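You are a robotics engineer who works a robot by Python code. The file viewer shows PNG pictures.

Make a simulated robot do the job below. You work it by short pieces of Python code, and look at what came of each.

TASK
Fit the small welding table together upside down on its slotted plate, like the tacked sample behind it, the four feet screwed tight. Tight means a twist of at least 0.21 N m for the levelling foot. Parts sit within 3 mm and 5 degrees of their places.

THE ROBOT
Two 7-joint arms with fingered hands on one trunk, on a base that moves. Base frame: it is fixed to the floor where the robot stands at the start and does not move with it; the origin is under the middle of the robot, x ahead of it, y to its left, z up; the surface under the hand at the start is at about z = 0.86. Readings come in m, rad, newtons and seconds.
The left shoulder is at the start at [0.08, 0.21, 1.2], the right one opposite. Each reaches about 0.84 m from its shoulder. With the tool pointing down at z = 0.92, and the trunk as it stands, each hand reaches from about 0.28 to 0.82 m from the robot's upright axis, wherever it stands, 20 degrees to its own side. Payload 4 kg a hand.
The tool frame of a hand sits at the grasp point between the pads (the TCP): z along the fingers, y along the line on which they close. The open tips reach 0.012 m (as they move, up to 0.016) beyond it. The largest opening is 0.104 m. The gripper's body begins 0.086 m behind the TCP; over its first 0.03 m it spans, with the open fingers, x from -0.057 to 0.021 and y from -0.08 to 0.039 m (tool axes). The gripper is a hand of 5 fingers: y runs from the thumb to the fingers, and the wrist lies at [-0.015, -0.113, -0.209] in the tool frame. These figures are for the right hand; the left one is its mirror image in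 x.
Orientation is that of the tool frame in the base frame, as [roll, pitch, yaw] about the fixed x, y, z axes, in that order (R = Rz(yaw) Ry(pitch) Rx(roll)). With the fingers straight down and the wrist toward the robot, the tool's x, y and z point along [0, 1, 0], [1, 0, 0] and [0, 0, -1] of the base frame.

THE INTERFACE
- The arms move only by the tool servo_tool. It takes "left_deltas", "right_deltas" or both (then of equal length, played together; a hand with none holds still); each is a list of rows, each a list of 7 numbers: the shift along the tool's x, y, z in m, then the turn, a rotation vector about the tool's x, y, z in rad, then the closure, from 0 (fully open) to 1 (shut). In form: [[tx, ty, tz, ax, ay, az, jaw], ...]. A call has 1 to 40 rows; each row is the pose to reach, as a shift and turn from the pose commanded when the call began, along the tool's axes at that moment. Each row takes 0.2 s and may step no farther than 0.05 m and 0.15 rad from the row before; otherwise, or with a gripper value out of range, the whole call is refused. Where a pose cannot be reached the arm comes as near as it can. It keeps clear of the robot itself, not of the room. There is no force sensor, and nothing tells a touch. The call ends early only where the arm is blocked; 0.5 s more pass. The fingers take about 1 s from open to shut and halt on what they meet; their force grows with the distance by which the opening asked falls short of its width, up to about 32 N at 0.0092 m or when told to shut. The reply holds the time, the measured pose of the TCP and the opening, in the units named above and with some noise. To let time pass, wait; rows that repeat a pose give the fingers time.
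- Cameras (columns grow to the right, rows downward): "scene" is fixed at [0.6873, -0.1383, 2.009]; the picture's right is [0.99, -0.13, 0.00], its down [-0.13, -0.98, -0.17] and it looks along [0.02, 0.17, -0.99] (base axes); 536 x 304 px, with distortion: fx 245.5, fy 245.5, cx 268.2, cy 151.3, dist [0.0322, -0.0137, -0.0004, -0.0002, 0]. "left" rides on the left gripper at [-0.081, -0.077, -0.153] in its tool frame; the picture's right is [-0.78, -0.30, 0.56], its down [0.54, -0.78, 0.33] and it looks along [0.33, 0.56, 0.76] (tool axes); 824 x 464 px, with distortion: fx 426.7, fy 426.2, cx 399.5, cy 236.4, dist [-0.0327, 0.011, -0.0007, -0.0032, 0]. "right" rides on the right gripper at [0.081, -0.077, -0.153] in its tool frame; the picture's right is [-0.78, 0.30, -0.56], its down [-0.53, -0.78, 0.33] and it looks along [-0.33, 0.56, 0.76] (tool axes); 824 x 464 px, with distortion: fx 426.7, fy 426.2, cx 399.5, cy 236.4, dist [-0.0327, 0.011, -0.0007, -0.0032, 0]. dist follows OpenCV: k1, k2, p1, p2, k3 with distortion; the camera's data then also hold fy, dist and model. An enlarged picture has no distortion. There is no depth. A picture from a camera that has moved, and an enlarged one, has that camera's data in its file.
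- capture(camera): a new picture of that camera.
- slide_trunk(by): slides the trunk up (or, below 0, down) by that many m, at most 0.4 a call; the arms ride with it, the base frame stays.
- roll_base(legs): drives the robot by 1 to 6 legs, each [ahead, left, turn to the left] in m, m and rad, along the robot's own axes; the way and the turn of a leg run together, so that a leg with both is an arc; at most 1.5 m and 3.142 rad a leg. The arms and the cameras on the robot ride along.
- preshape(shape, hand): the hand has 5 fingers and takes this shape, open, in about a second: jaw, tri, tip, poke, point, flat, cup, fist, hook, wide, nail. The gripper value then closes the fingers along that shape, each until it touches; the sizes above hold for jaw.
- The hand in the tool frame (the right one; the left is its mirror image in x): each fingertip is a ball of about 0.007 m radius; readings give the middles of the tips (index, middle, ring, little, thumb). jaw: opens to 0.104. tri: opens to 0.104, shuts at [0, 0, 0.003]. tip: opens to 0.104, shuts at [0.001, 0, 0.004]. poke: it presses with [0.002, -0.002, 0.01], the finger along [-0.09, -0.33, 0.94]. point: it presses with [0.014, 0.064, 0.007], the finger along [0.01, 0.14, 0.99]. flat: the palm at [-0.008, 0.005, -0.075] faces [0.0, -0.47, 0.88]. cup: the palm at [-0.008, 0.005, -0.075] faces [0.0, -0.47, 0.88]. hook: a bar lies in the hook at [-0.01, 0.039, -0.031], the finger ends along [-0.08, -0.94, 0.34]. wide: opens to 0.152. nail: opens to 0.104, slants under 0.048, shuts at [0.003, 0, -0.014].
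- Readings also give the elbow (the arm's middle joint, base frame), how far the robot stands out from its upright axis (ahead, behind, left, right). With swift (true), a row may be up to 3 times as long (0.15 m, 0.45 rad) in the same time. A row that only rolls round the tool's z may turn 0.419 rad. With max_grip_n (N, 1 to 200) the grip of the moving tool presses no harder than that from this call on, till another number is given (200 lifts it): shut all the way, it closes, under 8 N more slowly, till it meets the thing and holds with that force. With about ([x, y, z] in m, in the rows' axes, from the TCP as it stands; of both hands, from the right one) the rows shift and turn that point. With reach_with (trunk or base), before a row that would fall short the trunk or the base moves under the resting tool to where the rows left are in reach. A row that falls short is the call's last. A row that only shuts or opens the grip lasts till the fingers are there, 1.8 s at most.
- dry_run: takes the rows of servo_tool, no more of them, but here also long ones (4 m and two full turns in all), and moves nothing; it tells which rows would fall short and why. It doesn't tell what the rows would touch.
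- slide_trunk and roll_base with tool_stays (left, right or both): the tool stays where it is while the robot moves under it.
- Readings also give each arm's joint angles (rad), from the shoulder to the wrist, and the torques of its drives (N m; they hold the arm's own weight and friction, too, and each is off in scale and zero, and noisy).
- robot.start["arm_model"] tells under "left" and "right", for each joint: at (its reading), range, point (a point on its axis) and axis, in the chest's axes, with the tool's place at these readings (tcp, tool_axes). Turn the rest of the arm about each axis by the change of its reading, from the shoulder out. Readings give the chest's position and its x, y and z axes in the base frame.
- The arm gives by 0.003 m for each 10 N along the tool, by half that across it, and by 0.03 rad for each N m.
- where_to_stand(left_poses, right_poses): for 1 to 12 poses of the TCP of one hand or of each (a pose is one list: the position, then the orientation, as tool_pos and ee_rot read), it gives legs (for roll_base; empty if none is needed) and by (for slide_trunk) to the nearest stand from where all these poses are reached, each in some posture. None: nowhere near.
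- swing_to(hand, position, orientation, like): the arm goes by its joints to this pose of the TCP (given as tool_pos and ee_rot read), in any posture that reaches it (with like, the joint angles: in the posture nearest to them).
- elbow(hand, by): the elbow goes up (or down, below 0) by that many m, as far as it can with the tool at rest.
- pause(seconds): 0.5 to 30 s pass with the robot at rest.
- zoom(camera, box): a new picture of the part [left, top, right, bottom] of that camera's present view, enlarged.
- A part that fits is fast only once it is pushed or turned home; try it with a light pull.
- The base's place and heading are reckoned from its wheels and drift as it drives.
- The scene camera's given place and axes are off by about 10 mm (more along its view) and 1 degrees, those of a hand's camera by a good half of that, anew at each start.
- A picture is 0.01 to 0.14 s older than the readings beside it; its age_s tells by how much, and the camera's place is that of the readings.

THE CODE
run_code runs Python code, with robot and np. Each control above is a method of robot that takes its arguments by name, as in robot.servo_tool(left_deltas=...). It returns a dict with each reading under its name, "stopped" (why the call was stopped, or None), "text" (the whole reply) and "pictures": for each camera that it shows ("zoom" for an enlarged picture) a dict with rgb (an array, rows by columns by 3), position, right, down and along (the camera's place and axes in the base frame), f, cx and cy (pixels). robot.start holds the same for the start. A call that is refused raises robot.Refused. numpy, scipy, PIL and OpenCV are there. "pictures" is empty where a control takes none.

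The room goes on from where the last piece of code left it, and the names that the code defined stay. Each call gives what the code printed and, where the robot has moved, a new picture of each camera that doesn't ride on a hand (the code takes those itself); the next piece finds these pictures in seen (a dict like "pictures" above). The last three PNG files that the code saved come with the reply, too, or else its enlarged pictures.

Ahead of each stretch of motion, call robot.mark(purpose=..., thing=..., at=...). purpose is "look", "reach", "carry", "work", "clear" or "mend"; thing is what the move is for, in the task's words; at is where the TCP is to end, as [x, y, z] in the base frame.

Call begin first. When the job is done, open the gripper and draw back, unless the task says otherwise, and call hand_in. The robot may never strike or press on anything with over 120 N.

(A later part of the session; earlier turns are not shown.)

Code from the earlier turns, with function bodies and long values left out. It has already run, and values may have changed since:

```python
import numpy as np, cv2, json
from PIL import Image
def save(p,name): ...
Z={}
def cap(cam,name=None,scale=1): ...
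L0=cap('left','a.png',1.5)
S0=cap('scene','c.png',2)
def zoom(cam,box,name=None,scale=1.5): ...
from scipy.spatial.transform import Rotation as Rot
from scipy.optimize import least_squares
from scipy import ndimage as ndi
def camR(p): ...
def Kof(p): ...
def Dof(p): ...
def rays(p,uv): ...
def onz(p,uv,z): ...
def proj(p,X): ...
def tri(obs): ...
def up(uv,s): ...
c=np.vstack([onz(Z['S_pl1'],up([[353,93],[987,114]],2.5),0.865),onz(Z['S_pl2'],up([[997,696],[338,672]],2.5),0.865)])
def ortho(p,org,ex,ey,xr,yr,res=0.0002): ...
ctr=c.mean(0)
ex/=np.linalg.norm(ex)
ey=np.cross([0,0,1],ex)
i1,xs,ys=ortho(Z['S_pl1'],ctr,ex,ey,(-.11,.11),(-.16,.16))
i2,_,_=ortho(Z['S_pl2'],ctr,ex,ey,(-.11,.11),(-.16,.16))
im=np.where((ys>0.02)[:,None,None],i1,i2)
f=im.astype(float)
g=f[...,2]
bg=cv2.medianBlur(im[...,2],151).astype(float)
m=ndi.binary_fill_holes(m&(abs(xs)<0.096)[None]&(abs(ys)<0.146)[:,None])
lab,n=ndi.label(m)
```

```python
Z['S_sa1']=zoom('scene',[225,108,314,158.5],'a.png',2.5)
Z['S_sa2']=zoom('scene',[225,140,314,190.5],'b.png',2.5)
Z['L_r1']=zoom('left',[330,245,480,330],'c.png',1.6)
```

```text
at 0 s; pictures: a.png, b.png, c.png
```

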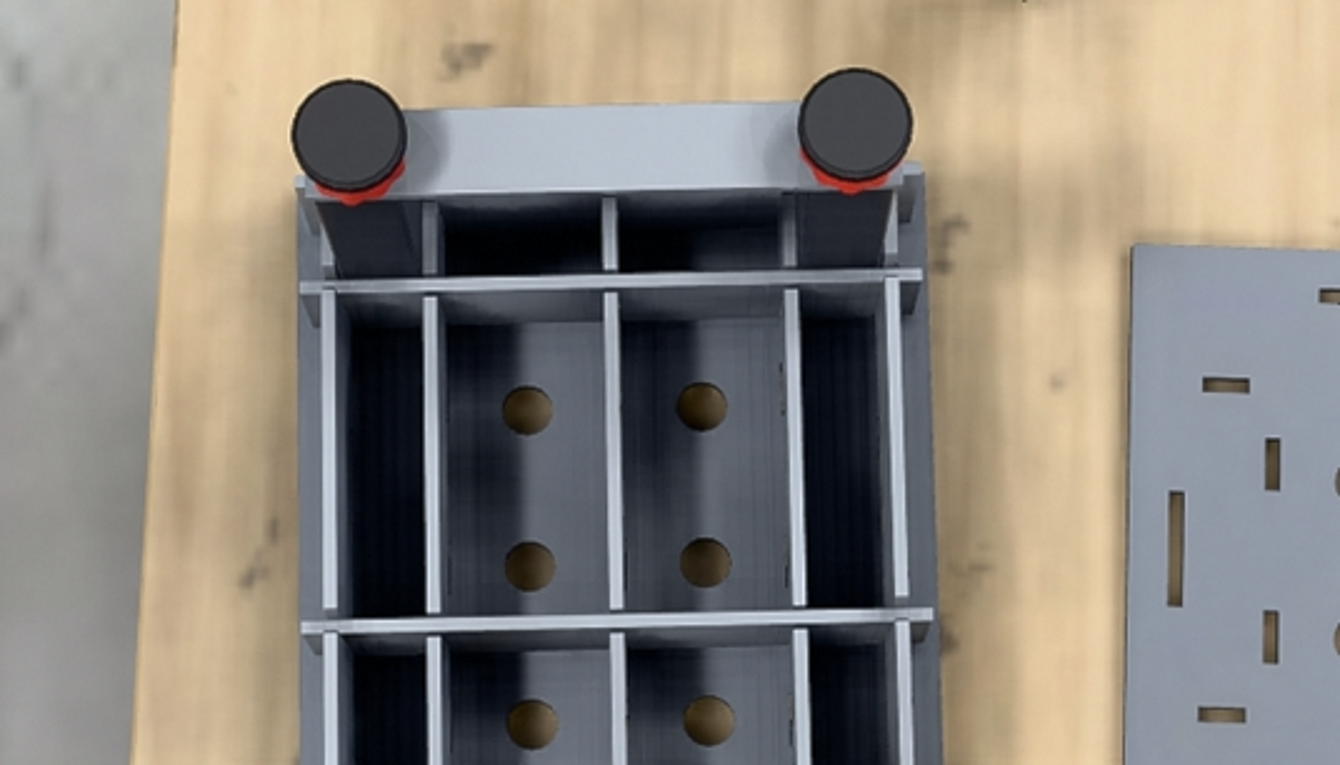

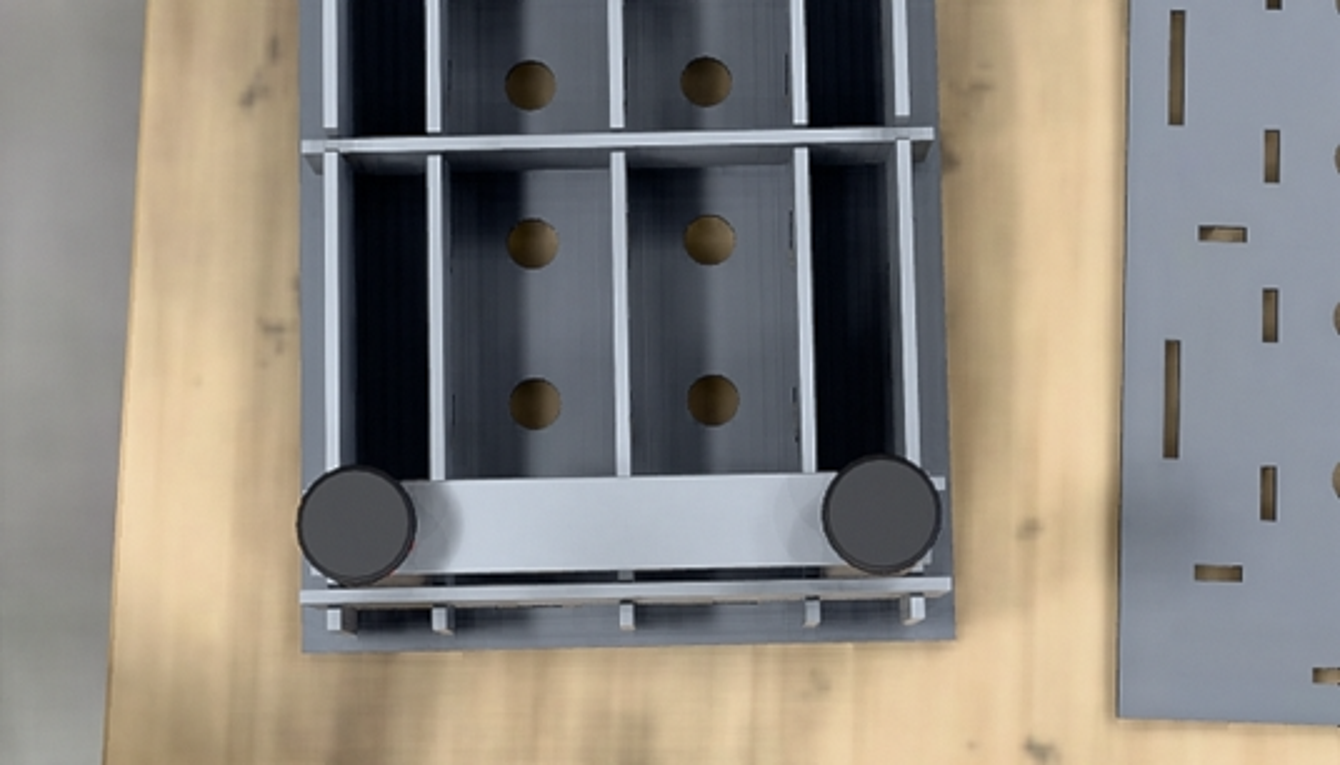

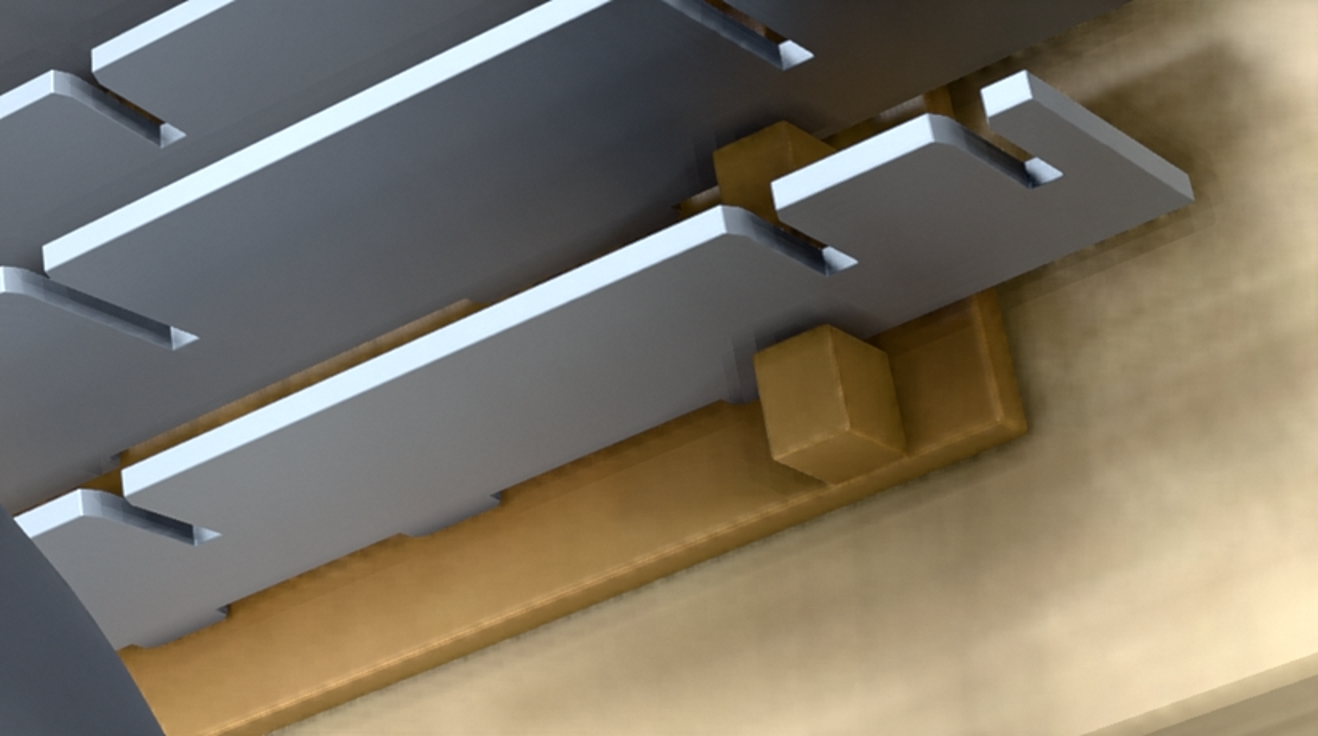

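```python
def corr(p,d):
    q=dict(p); R=camR(p); R2=R@Rot.from_rotvec(d[:3]).as_matrix()
    q['position']=np.array(p['position'])+R@np.array(d[3:6]); q['right'],q['down'],q['along']=R2.T
    return q
def Rz(a): return Rot.from_euler('z',a).as_matrix()
SL=[]  # slots: cx,cy,w,h (mm)
for x in(-55,0,55):
    for y in(-80,-25,25,80): SL.append((x,y,5,17))
for x in(-85,85):
    for y in(-52,52): SL.append((x,y,5,37))
for y in(-105,0,105):
    for x in(-70,70): SL.append((x,y,15,5))
for y in(-135,135):
    for x in(-27.5,27.5): SL.append((x,y,27,5))
HO=[(x,y) for x in(-27.5,27.5) for y in(-75,-25,25,75)]
obs=[]
def add(cam,pic,s,obj,X,uv): obs.append((cam,pic,obj,X,up(uv,s)))
for X,uv in [((-100,150,0),(353,93)),((100,150,0),(987,114)),((-27.5,75,0),(580,332.5)),((27.5,75,0),(757,338.5)),((-27.5,135,0),(582,146)),((27.5,135,0),(757,152))]: add('scene',Z['S_pl1'],2.5,'P',X,uv)
for X,uv in [((100,-150,0),(997,696)),((-100,-150,0),(338,672)),((27.5,-75,0),(757,441)),((27.5,-25,0),(757,279)),((-27.5,-25,0),(578,273)),((-27.5,25,0),(579,113))]: add('scene',Z['S_pl2'],2.5,'P',X,uv)
for X,uv in [((100,-150,0),(1131,413)),((-100,-150,0),(852,708)),((27.5,-75,0),(893,355)),((27.5,-25,0),(785,248)),((-27.5,-25,0),(690,317)),((-27.5,25,0),(570,200)),((-27.5,75,0),(444,78)),((27.5,75,0),(559,21)),((27.5,25,0),(674,136))]: add('right',Z['R_pl'],1.6,'P',X,uv)
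for X,uv in [((-27.5,75,0),(527,410)),((27.5,75,0),(702,406)),((-27.5,25,0),(530,566)),((27.5,25,0),(706,562)),((-70,120,'F'),(349,134)),((70,120,'F'),(855,123))]: add('scene',Z['S_sa1'],2.5,'S',X,uv)
for X,uv in [((-27.5,-75,0),(535,404)),((27.5,-75,0),(713,400)),((-70,-120,'F'),(357,525)),((70,-120,'F'),(881,514)),((-100,-150,0),(303,652)),((100,-150,0),(955,638))]: add('scene',Z['S_sa2'],2.5,'S',X,uv)
for X,uv in [((-100,-150,0),(512,650)),((-27.5,-25,0),(261,78)),((-27.5,-75,0),(456,217)),((27.5,-75,0),(617,71)),((-70,-120,'F'),(601,240))]: add('right',Z['R_s1'],1.5,'S',X,uv)
add('right',Z['R_pl'],1.6,'S',(70,-120,'F'),(765,456))
add('left',Z['L_s1'],1,'S',(-100,150,0),(302,444)); add('left',Z['L_s1'],1,'S',(-70,120,'F'),(223,143))
add('left',L0,1.5,'S',(70,120,'F'),(718,24))
Z['L_s2']=zoom('left',[440,0,700,146],'a.png',1.6)
Z['L_s3']=zoom('left',[590,20,824,170],'b.png',1.6)
Z['S_r1']=zoom('scene',[228,30,317,80.5]);Z['S_r2']=zoom('scene',[228,58,317,108.5],'c.png',2.5)
```

```text
at 0 s; pictures: a.png, b.png, c.png
```

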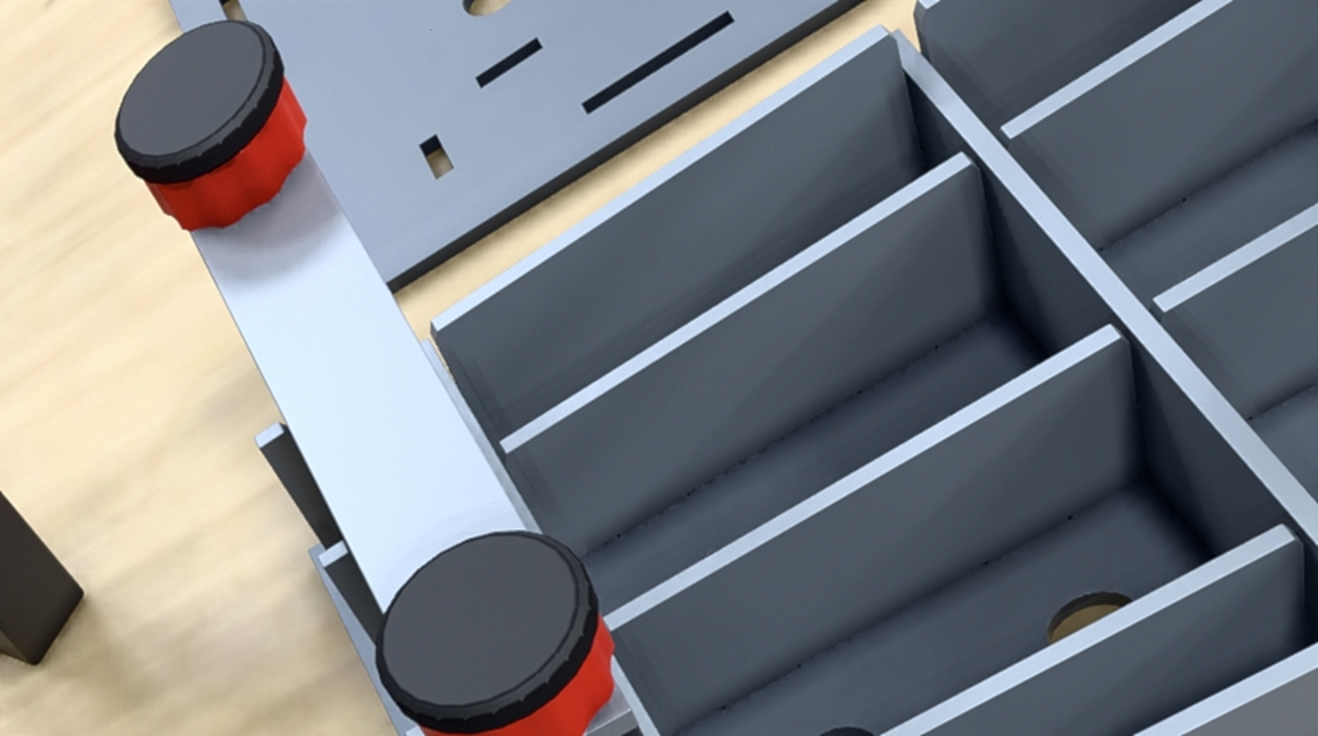

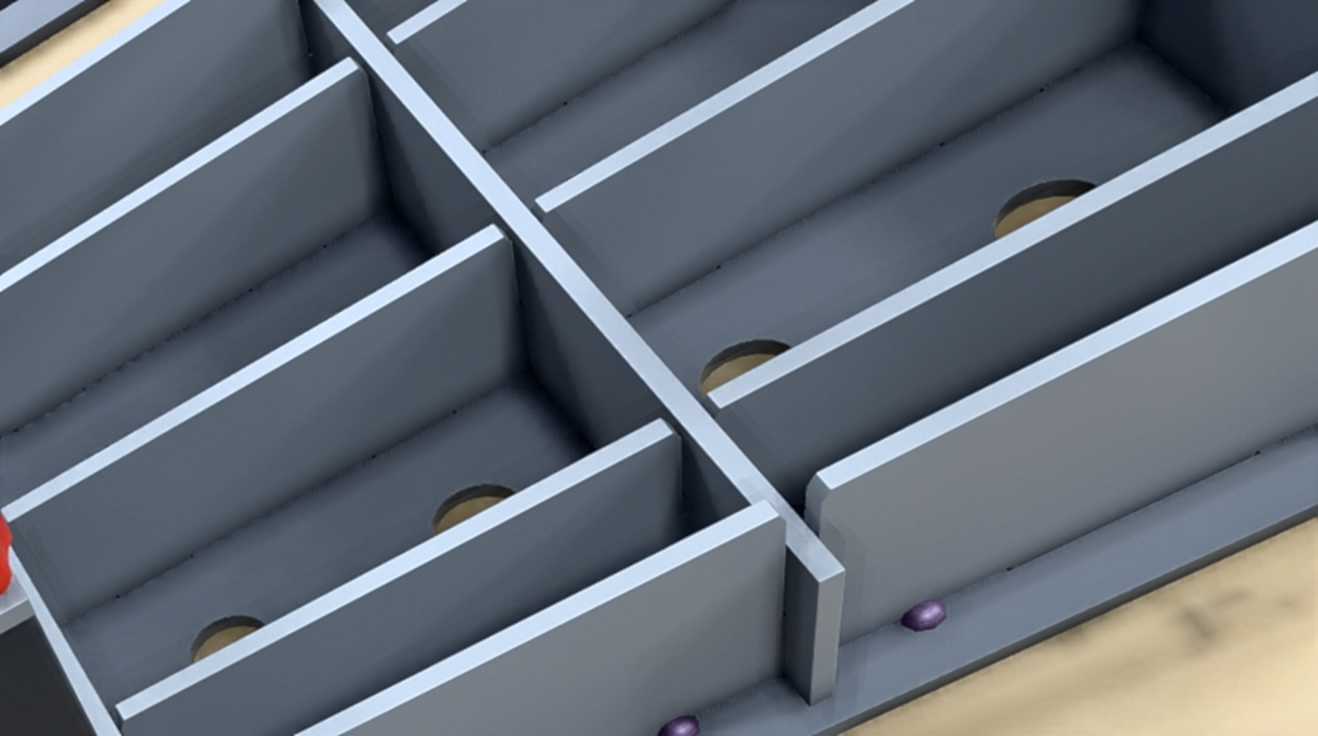

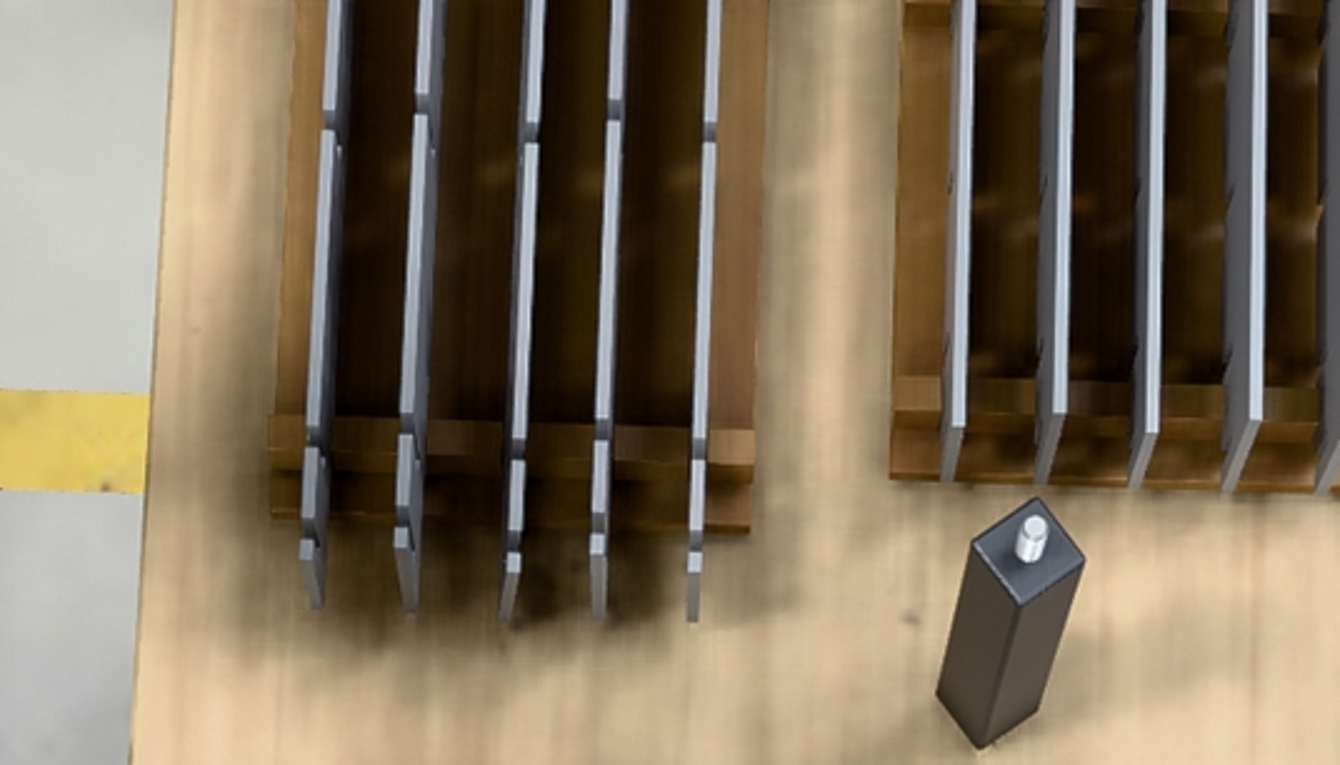

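```python
for X,uv in [((-70,105,0),(436,157)),((-55,80,0),(509,62)),((-85,52,0),(657,62))]: add('left',Z['L_s2'],1.6,'P',X,uv)
add('left',Z['L_s2'],1.6,'S',(70,120,'F'),(195,97))
add('left',Z['L_s3'],1.6,'S',('-C',2,'H'),(822,580));add('left',Z['L_s3'],1.6,'S',('-C',-2,'H'),(843,570))
add('left',Z['L_s3'],1.6,'S',('-C',2,0),(812,704));add('left',Z['L_s3'],1.6,'S',('-C',-2,0),(834,694))
add('scene',Z['S_sa1'],2.5,'S',('-C',0,'H'),(302,628));add('scene',Z['S_sa1'],2.5,'S',('C',0,'H'),(932,614))
obs=[o for o in obs if not(o[1] is L0)]
def unpack(v):
    return dict(scene=v[0:6],left=v[6:12],right=v[12:18]),dict(P=(np.r_[v[18:20],v[24]],v[20]),S=(np.r_[v[21:23],v[24]],v[23])),{'F':v[25],'H':v[26],'C':v[27],'-C':-v[27]}
def res(v):
    cams,objs,par=unpack(v); r=[]
    for cam,pic,obj,X,uv in obs:
        Xl=np.array([par[a] if isinstance(a,str) else a for a in X])*1e-3
        t,a=objs[obj]; r+=list((proj(corr(pic,cams[cam]),t+Rz(a)@Xl)[0]-uv)/0.7)
    r+=list(v[0:3]/0.012)+list(v[3:6]/0.01)+list(v[6:9]/0.006)+list(v[9:12]/0.004)+list(v[12:15]/0.006)+list(v[15:18]/0.004)
    return np.array(r)
v0=np.zeros(28); v0[18:28]=[.957,0,-.16,.72,.05,-.1,.865,130,40,95]
s=least_squares(res,v0,x_scale='jac'); v=s.x
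print(unpack(v)); print(np.abs(s.fun[:-18]).max(),s.fun[:-18].std(), s.fun[-18:])
print(np.degrees(v[20]),np.degrees(v[23]))
CAL=unpack(v)[0]
```

```text
({'scene': array([-0.0213, -0.0066,  0.0067, -0.0006, -0.0022,  0.0022]), 'left': array([ 0.0016, -0.0028,  0.009 ,  0.0001,  0.0024,  0.0061]), 'right': array([ 0.0049,  0.0034, -0.0103,  0.0056,  0.0012, -0.0039])}, {'P': (array([ 0.944 , -0.0187,  0.8645]), np.float64(-0.1691668998807575)), 'S': (array([0.6919, 0.0407, 0.8645]), np.float64(-0.11264056006522365))}, {'F': np.float64(155.03255057231758), 'H': np.float64(44.155740124339765), 'C': np.float64(94.88725113011297), '-C': np.float64(-94.88725113011297)})
3.3754255601492593 0.651043642170369 [-1.7777 -0.5521  0.5561 -0.0643 -0.2208  0.2199  0.2713 -0.4585  1.5043  0.0173  0.5899  1.5131  0.8195  0.5586 -1.7122  1.3963  0.2972 -0.9848]
-9.692549396479555 -6.45382869372716
at 0 s; pictures: none, as the robot has not moved
```

```python
def C(p,cam): return corr(p,CAL[cam])
Sr2=C(Z['S_r2'],'scene'); Lr1=C(Z['L_r1'],'left'); Lrk=C(Z['L_rack'],'left'); Lrk2=C(Z['L_rack2'],'left')
pts={}
for nm,a,b in [('l1',(307,558),(844,394)),('l2',(401,549),(799,281)),('l3',(513,572),(804,190)),('l4',(597,555),(756,101)),('l5',(694,572),(755,41))]:
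    X,e=tri([(Sr2,up(a,2.5)),(Lrk,up(b,1.5))]); pts[nm]=X; print(nm,X,np.round(e,4))
for nm,a,b in [('c1',(958,425),(673,369)),('c2',(1057,412),(630,265)),('c3',(1151,430),(642,213)),('c4',(1256,418),(603,115))]:
    X,e=tri([(Sr2,up(a,2.5)),(Lrk2,up(b,1.5))]); pts[nm]=X; print(nm,X,np.round(e,4))
Sr1=C(Z['S_r1'],'scene')
Image.fromarray(Z['S_r1']['rgb']).resize((1340,765),Image.BICUBIC).save('a.png')
Z['S_r3']=zoom('scene',[270,46,359,96.5],'b.png',2.5)
```

```text
l1 [0.6446 0.3035 0.917 ] [0.0011 0.0011]
l2 [0.6739 0.2978 0.929 ] [0.0013 0.0013]
l3 [0.707  0.29   0.9166] [0.0006 0.0006]
l4 [0.7329 0.2874 0.929 ] [0.001 0.001]
l5 [0.7624 0.2831 0.9165] [0.0012 0.0012]
c1 [0.8495 0.3176 0.9185] [0.0004 0.0004]
c2 [0.8782 0.3125 0.9308] [0.0005 0.0005]
c3 [0.9084 0.3078 0.9181] [0.0003 0.0003]
c4 [0.9385 0.3027 0.9293] [0.0003 0.0003]
at 0 s; pictures: a.png, b.png
```

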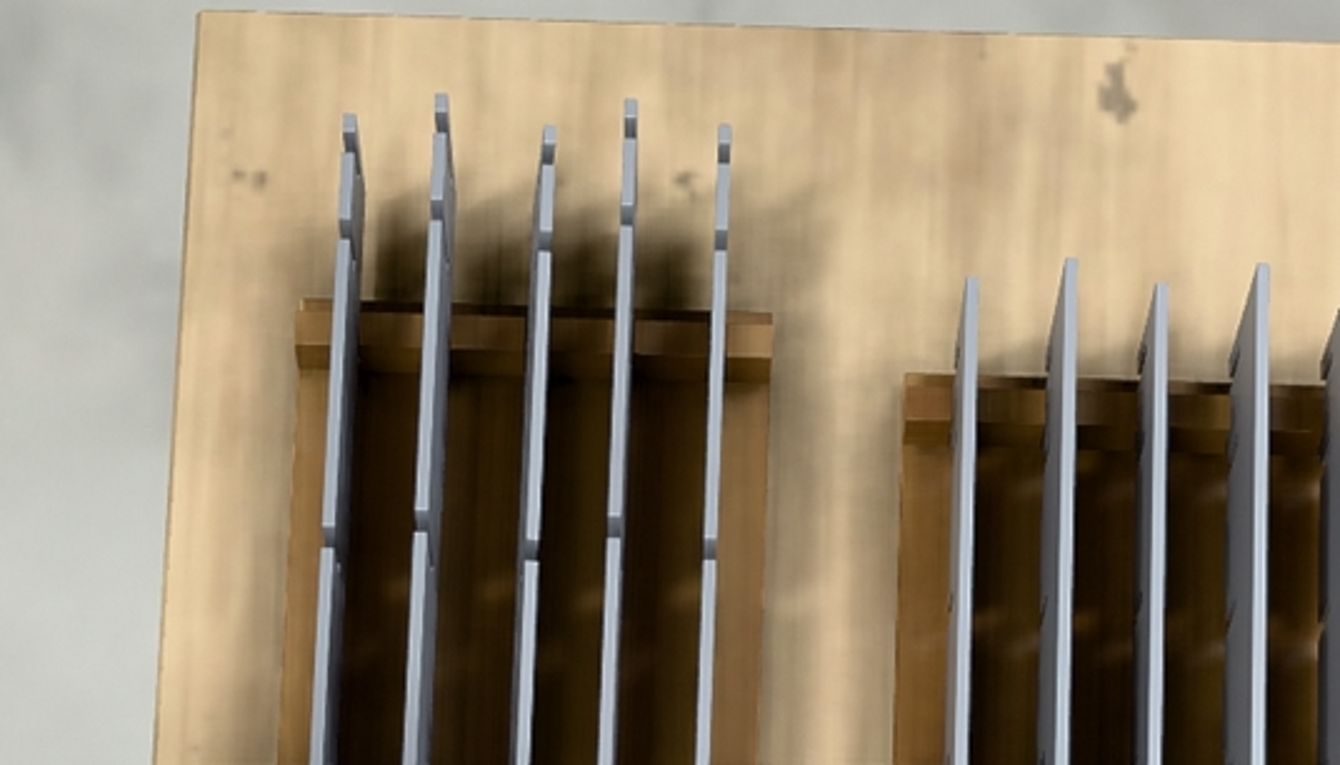

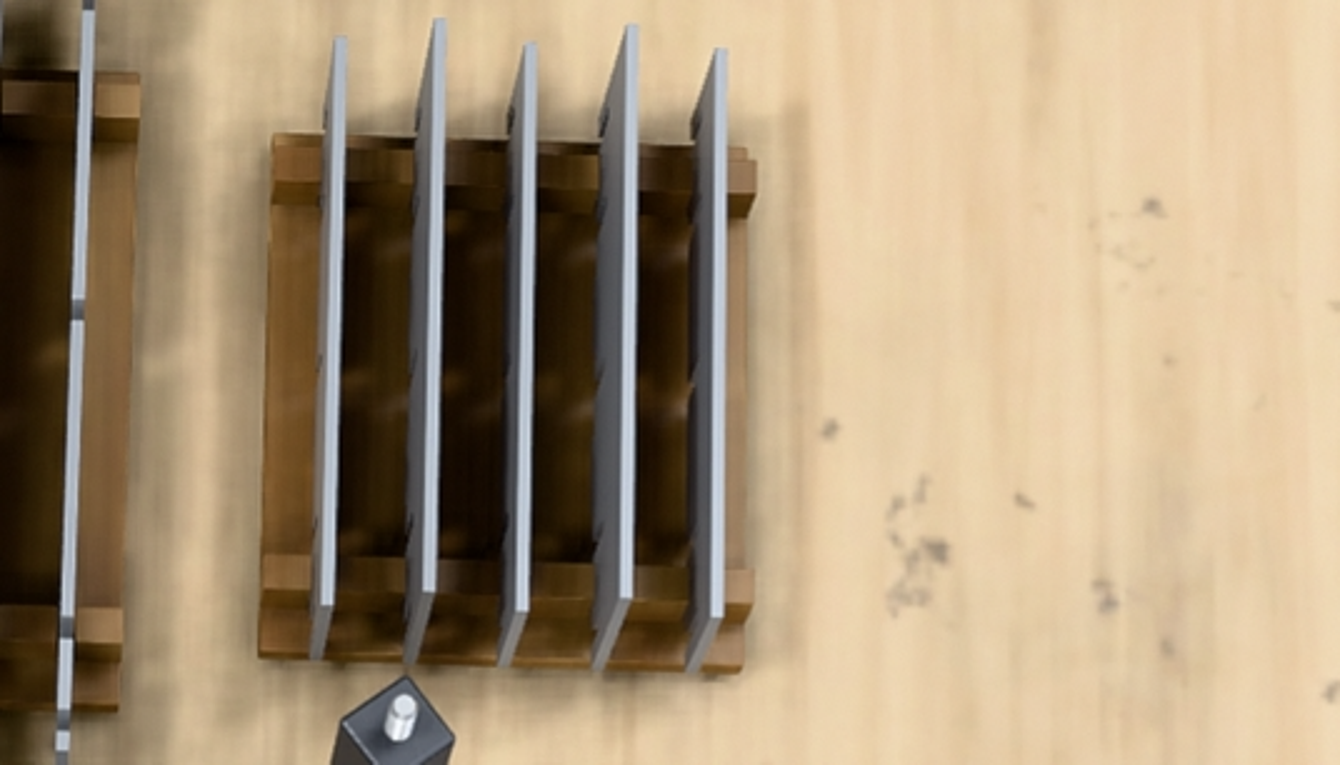

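```python
Sr3=C(Z['S_r3'],'scene')
RK={}
for nm,a,b,z in [('l1',(307,558),(349,114),.917),('l2',(401,549),(441,94),.929),('l3',(513,572),(549,126),.917),('l4',(597,555),(630,99),.929),('l5',(694,572),(725,125),.917)]:
    A=onz(Sr2,up(a,2.5),z)[0];B=onz(Sr1,up(b,2.5),z)[0]; RK[nm]=(A,B); print(nm,(A+B)/2,np.linalg.norm(A-B),np.degrees(np.arctan2(*(B-A)[[1,0]]))-90)
for nm,a,b,z in [('c1',(326,604),(340,37),.917),('c2',(429,591),(439,18),.929),('c3',(522,610),(531,43),.917),('c4',(626,597),(632,25),.929),('c5',(716,616),(721,49),.917)]:
    A=onz(Sr3,up(a,2.5),z)[0];B=onz(Sr3,up(b,2.5),z)[0]; RK[nm]=(A,B); print(nm,(A+B)/2,np.linalg.norm(A-B),np.degrees(np.arctan2(*(B-A)[[1,0]]))-90)
def grid(im,xs,ys,step=0.01):
    im=im.copy()
    for x in np.arange(np.ceil(xs[0]/step)*step,xs[-1],step):
        i=int(round((x-xs[0])/(xs[1]-xs[0]))); im[::4,min(i,im.shape[1]-1)]=(0,255,0); cv2.putText(im,'%d'%round(x*1e3),(i+2,12),0,0.4,(255,255,0),1)
    for y in np.arange(np.ceil(ys[-1]/step)*step,ys[0],step):
        i=int(round((ys[0]-y)/(ys[0]-ys[1]))); im[min(i,im.shape[0]-1),::4]=(0,255,0); cv2.putText(im,'%d'%round(y*1e3),(2,i-2),0,0.4,(255,255,0),1)
    return im
A,B=RK['l1']; e=(A-B)/np.linalg.norm(A-B); n=np.cross([0,0,1],e)
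im,xs,ys=ortho(Lr1,(A+B)/2-0.002*n,e,[0,0,1],(-.04,.155),(-.06,.006),0.00013); Image.fromarray(grid(im,xs,ys)).save('a.png')
Z['L_c1']=zoom('left',[310,105,448,183],'c.png',1.5)
A,B=RK['c1']; e=(A-B)/np.linalg.norm(A-B); n=np.cross([0,0,1],e)
im,xs,ys=ortho(C(Z['L_c1'],'left'),(A+B)/2-0.002*n,e,[0,0,1],(-.0,.105),(-.06,.006),0.0001); Image.fromarray(grid(im,xs,ys)).save('b.png')
```

```text
l1 [0.6688 0.4446 0.917 ] 0.2887834504302021 -9.673526420389422
l2 [0.6982 0.4391 0.929 ] 0.28955026795357186 -9.718560457098235
l3 [0.7313 0.4316 0.917 ] 0.2890219427823251 -9.738676468778763
l4 [0.7572 0.4291 0.929 ] 0.28962473619385637 -9.706713950127778
l5 [0.7868 0.4241 0.917 ] 0.2892682909954801 -9.81496032553305
c1 [0.8655 0.4108 0.917 ] 0.18892333685455523 -9.796232238759998
c2 [0.8952 0.4058 0.929 ] 0.18902048334945762 -9.637656380856058
c3 [0.925  0.4006 0.917 ] 0.18874366696703695 -9.764851613329853
c4 [0.9545 0.3954 0.929 ] 0.18851317604057138 -9.709483753643099
c5 [0.9839 0.3904 0.917 ] 0.18857490441491592 -9.824434076979514
at 0 s; pictures: a.png, c.png, b.png
```

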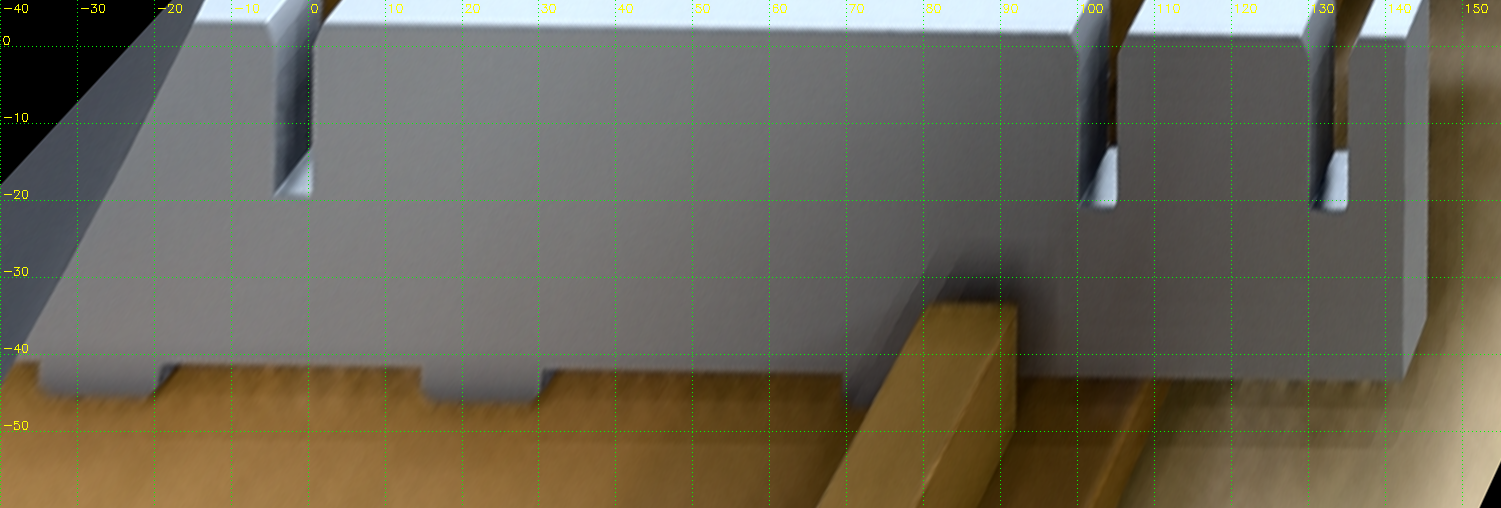

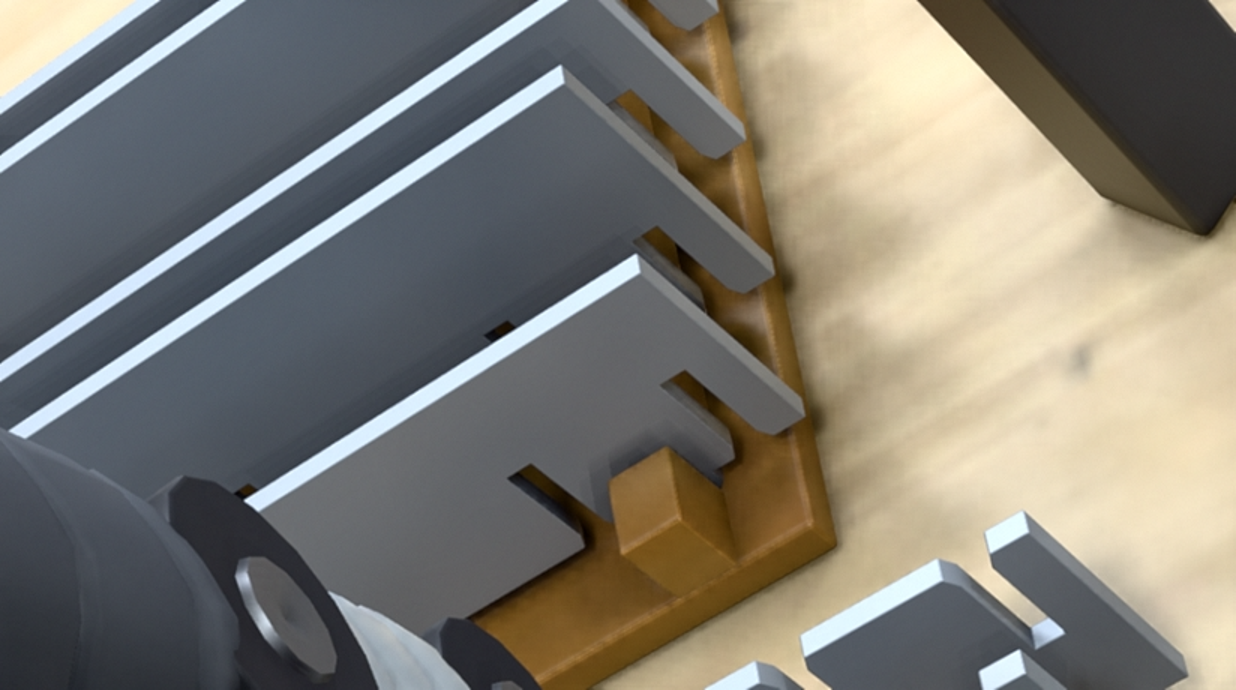

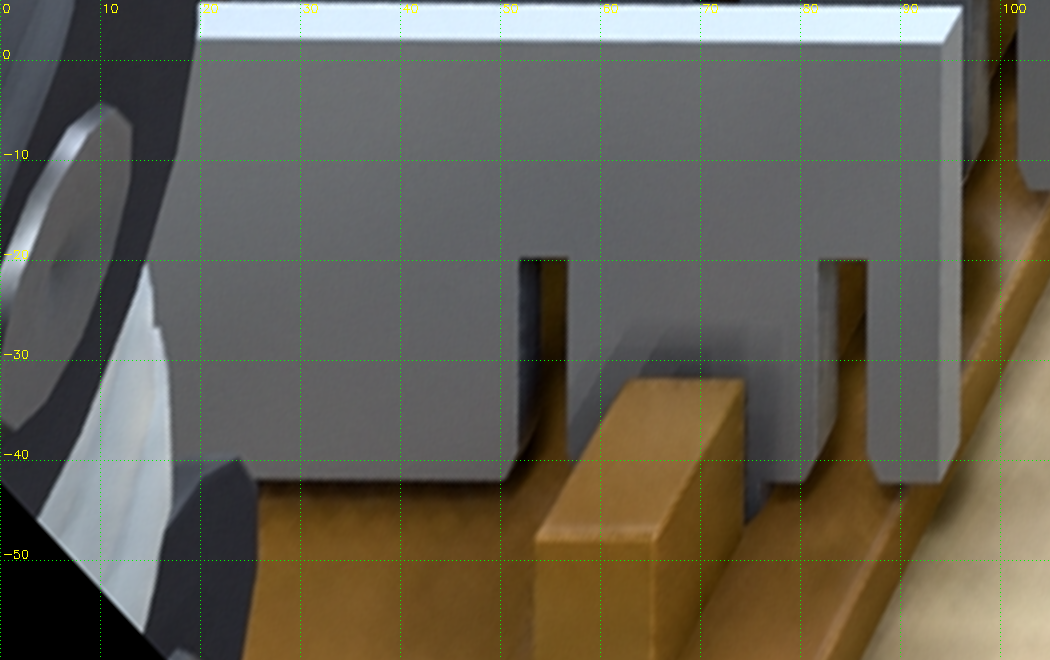

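```python
AM=robot.start['arm_model']
def fk(side,q,full=False):
    m=AM[side]; R=np.eye(3); t=np.zeros(3); P=[];A=[]
    for i in range(7):
        a=np.array(m['axis'][i]); a/=np.linalg.norm(a); p=np.array(m['point'][i])
        P.append(R@p+t); A.append(R@a)
        Ri=Rot.from_rotvec(a*(q[i]-m['at'][i])).as_matrix()
        t=t+R@(p-Ri@p); R=R@Ri
    T=np.array(m['tool_axes']).T
    pos=R@np.array(m['tcp'])+t
    return (pos,R@T,np.array(P),np.array(A)) if full else (pos,R@T)
def Rdown(yaw): return Rz(yaw)@np.array([[0,1,0],[1,0,0],[0,0,-1.]])
def ik(side,pos,R,q0,iters=80,center=0.1):
    m=AM[side]; lo,hi=np.array(m['range']).T; q=np.array(q0,float); mid=(lo+hi)/2; half=(hi-lo)/2
    for it in range(iters):
        p,Rc,P,A=fk(side,q,True)
        e=np.r_[pos-p,0.3*Rot.from_matrix(R@Rc.T).as_rotvec()]
        J=np.r_[np.cross(A,p-P).T,0.3*A.T]
        Jp=J.T@np.linalg.inv(J@J.T+1e-4*np.eye(6))
        u=(q-mid)/half
        dq=Jp@e+(np.eye(7)-np.linalg.pinv(J)@J)@(-center*u**3*3)*(it<iters-10)
        dq*=min(1,0.3/np.abs(dq).max()); q=np.clip(q+dq,lo,hi)
    p,Rc,P,A=fk(side,q,True)
    return q,np.linalg.norm(pos-p)+0.3*np.linalg.norm(Rot.from_matrix(R@Rc.T).as_rotvec()),P[3],np.min(np.minimum(q-lo,hi-q))
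Z['S_m1']=zoom('scene',[218,186,307,236.5],'a.png',2.5)
Z['S_m2']=zoom('scene',[250,200,369,267.5],'b.png',2.5)
Z['R_m1']=zoom('right',[185,220,415,400],'c.png',1.6)
```

```text
at 0 s; pictures: a.png, b.png, c.png
```

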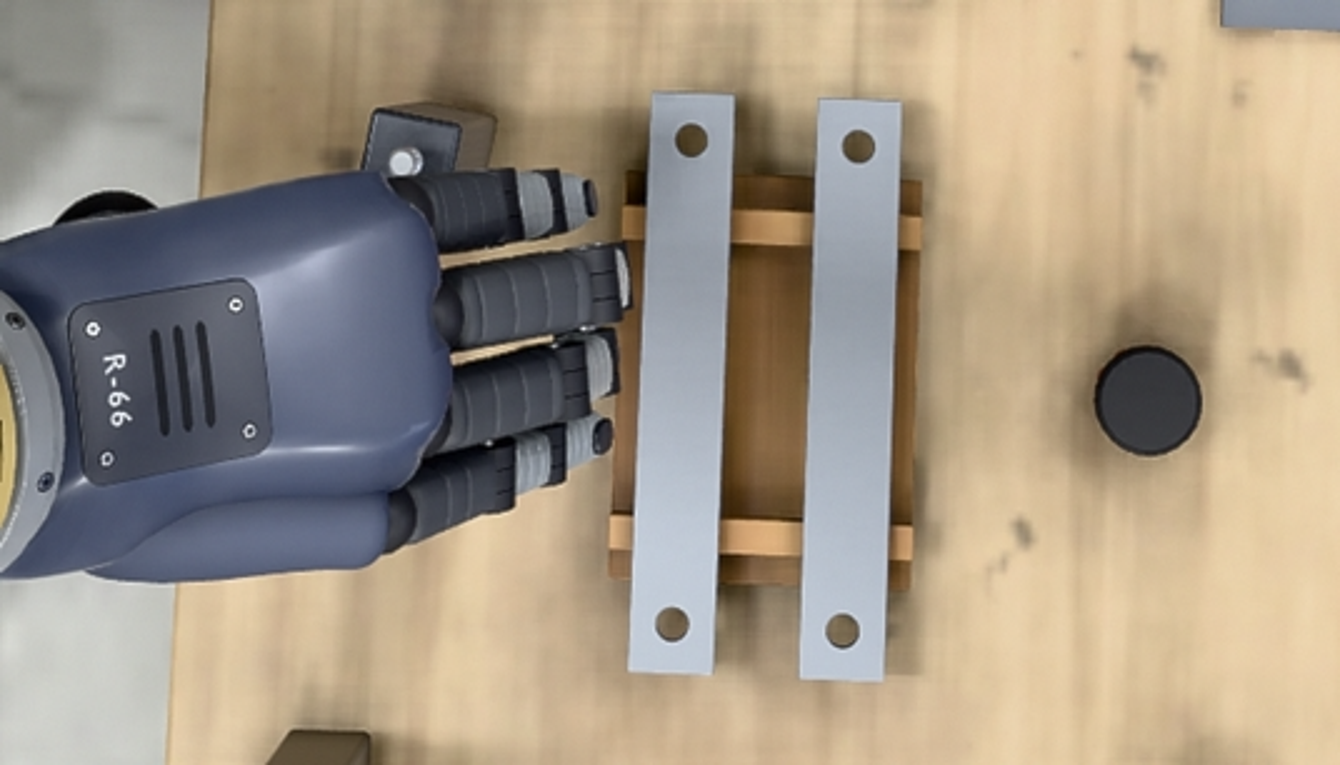

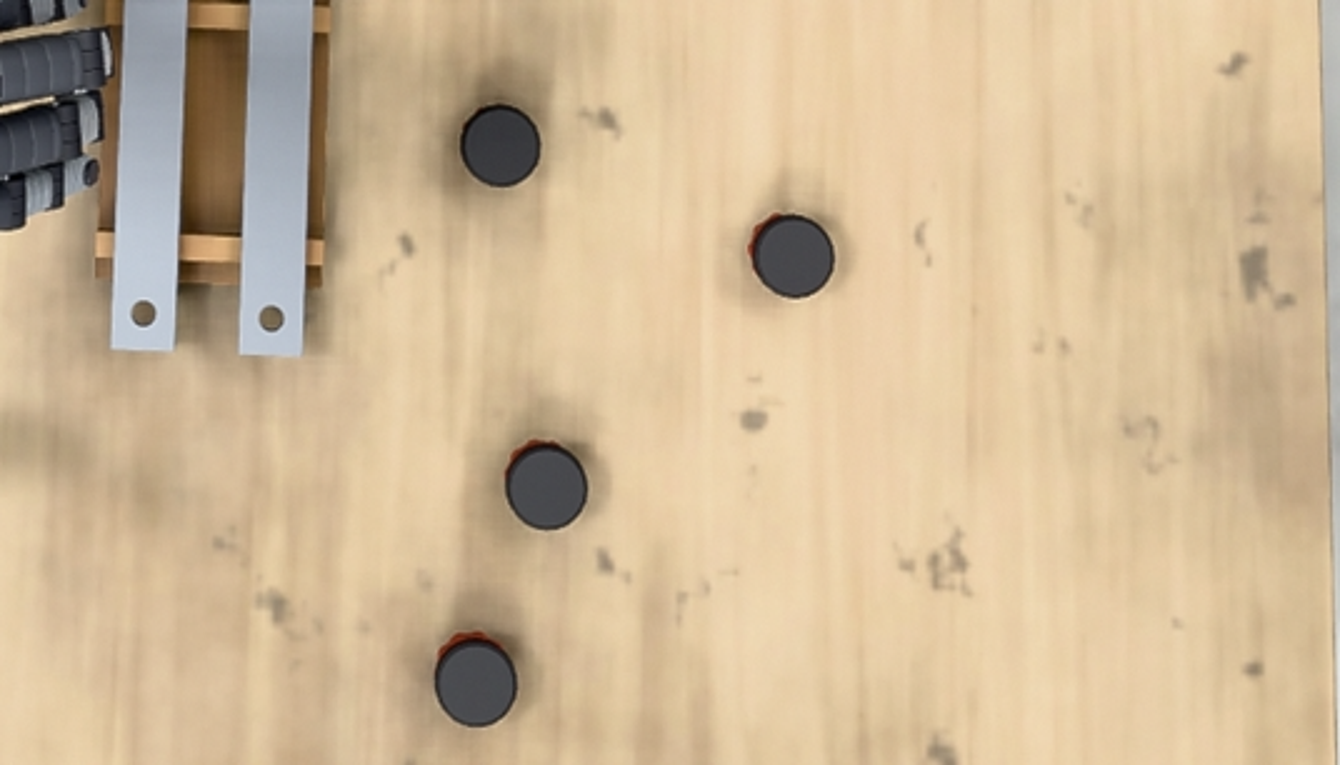

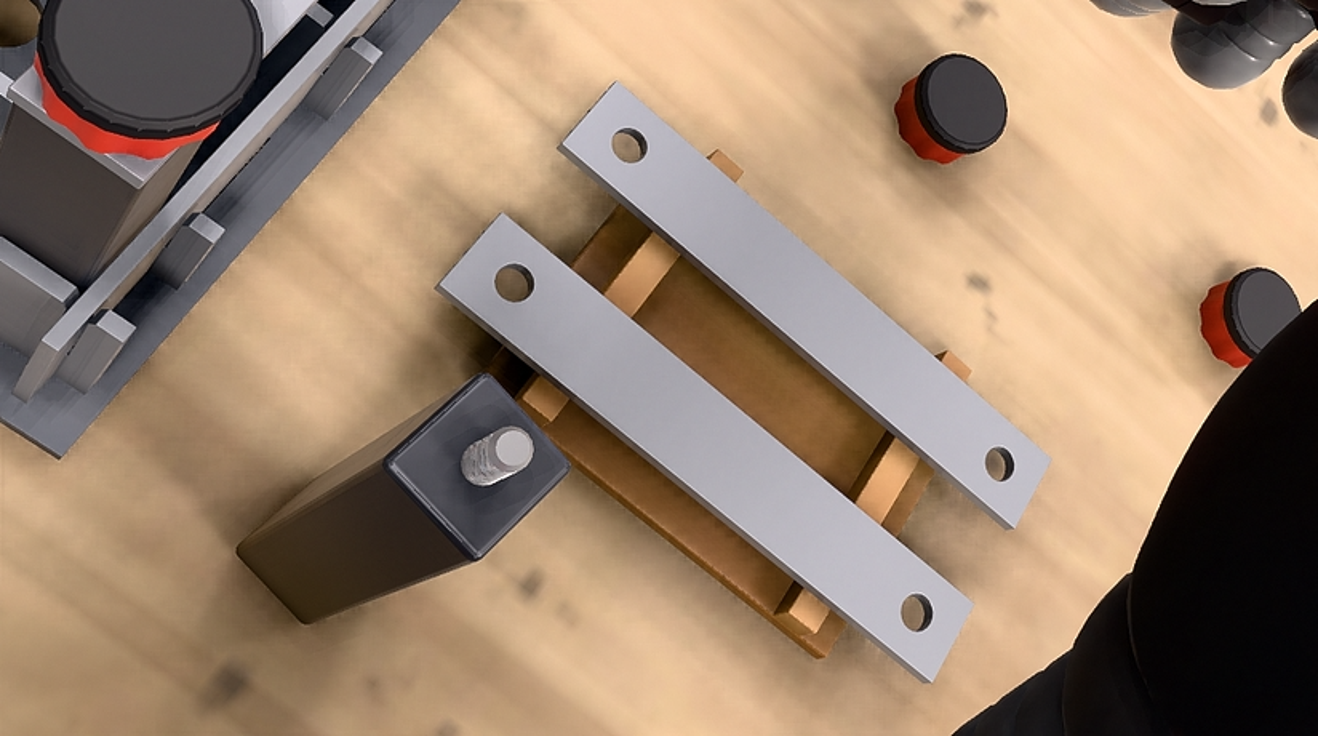

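```python
Sm1=C(Z['S_m1'],'scene');Sm2=C(Z['S_m2'],'scene');Rm1=C(Z['R_m1'],'right')
for nm,a,b in [('s1a',(691,140),(514,282)),('s1b',(672,624),(916,612)),('s2a',(858,146),(629,145)),('s2b',(842,631),(999,464)),('foot',(1148,400),(962,101)),('studtop',(403,162),(514,447)),('legc',(376,107),(386,463)),('legc2',(462,124),(484,373)),('s1c',(652,94),(438,287)),('s1c2',(735,96),(502,212)),('s1c3',(628,671),(932,677))]:
    X,e=tri([(Sm1,up(a,2.5)),(Rm1,up(b,1.6))]); pts[nm]=X; print(nm,X,np.round(e,4))
print(onz(Sm2,up([(501,145),(794,256),(547,487),(476,683)],2.5),0.883))
print('legA',tri([(Sr2,up((1034,526),2.5)),(C(L0,'left'),up((572,77),1.5))]))
print('legB',onz(C(Z['S_pl1'],'scene'),up([(1315,583)],2.5),1.008))
print('legD',onz(C(Z['small'],'scene'),up([(132,434)],2),1.008))
print('table',onz(C(S0,'scene'),up([(482,61),(727,66),(739,547),(455,536)],2),0.86))
PC=np.array([0.944,-0.0187,0.8645]);PY=np.radians(-9.7)
def toP(X): return Rz(-PY)@(np.array(X)-PC)
for X in onz(C(S0,'scene'),up([(482,61),(727,66),(739,547),(455,536)],2),0.86): print(toP(X))
```

```text
s1a [ 0.6552 -0.1621  0.8822] [0.0002 0.0002]
s1b [ 0.6313 -0.3001  0.8825] [0.0003 0.0003]
s2a [ 0.7045 -0.1705  0.882 ] [0.0002 0.0002]
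s2b [ 0.6805 -0.3087  0.8823] [0.0003 0.0003]
foot [ 0.7797 -0.2555  0.8781] [0.0001 0.0001]
studtop [ 0.5822 -0.1549  1.0099] [0.0005 0.0005]
legc [ 0.5747 -0.14    0.9916] [0.0008 0.0008]
legc2 [ 0.5972 -0.1475  0.9901] [0.0007 0.0007]
s1c [ 0.6453 -0.147   0.8796] [0.0001 0.0001]
s1c2 [ 0.67   -0.1509  0.8812] [0.0001 0.0001]
s1c3 [ 0.6172 -0.311   0.8841] [0.0002 0.0002]
[[ 0.7796 -0.2549  0.883 ]
 [ 0.8869 -0.312   0.883 ]
 [ 0.778  -0.3849  0.883 ]
 [ 0.7402 -0.4525  0.883 ]]
legA (array([0.853 , 0.2473, 1.0076]), [np.float64(6.781548679247312e-06), np.float64(6.781548679290278e-06)])
legB [[ 1.0844 -0.0594  1.008 ]]
legD [[ 0.5236 -0.3314  1.008 ]]
table [[ 0.646   0.6695  0.86  ]
 [ 1.2546  0.5689  0.86  ]
 [ 1.0649 -0.5535  0.86  ]
 [ 0.4545 -0.4518  0.86  ]]
[-0.4097  0.6282 -0.0045]
[ 0.2071  0.6315 -0.0045]
[ 0.2093 -0.5068 -0.0045]
[-0.4096 -0.5094 -0.0045]
at 0 s; pictures: none, as the robot has not moved
```

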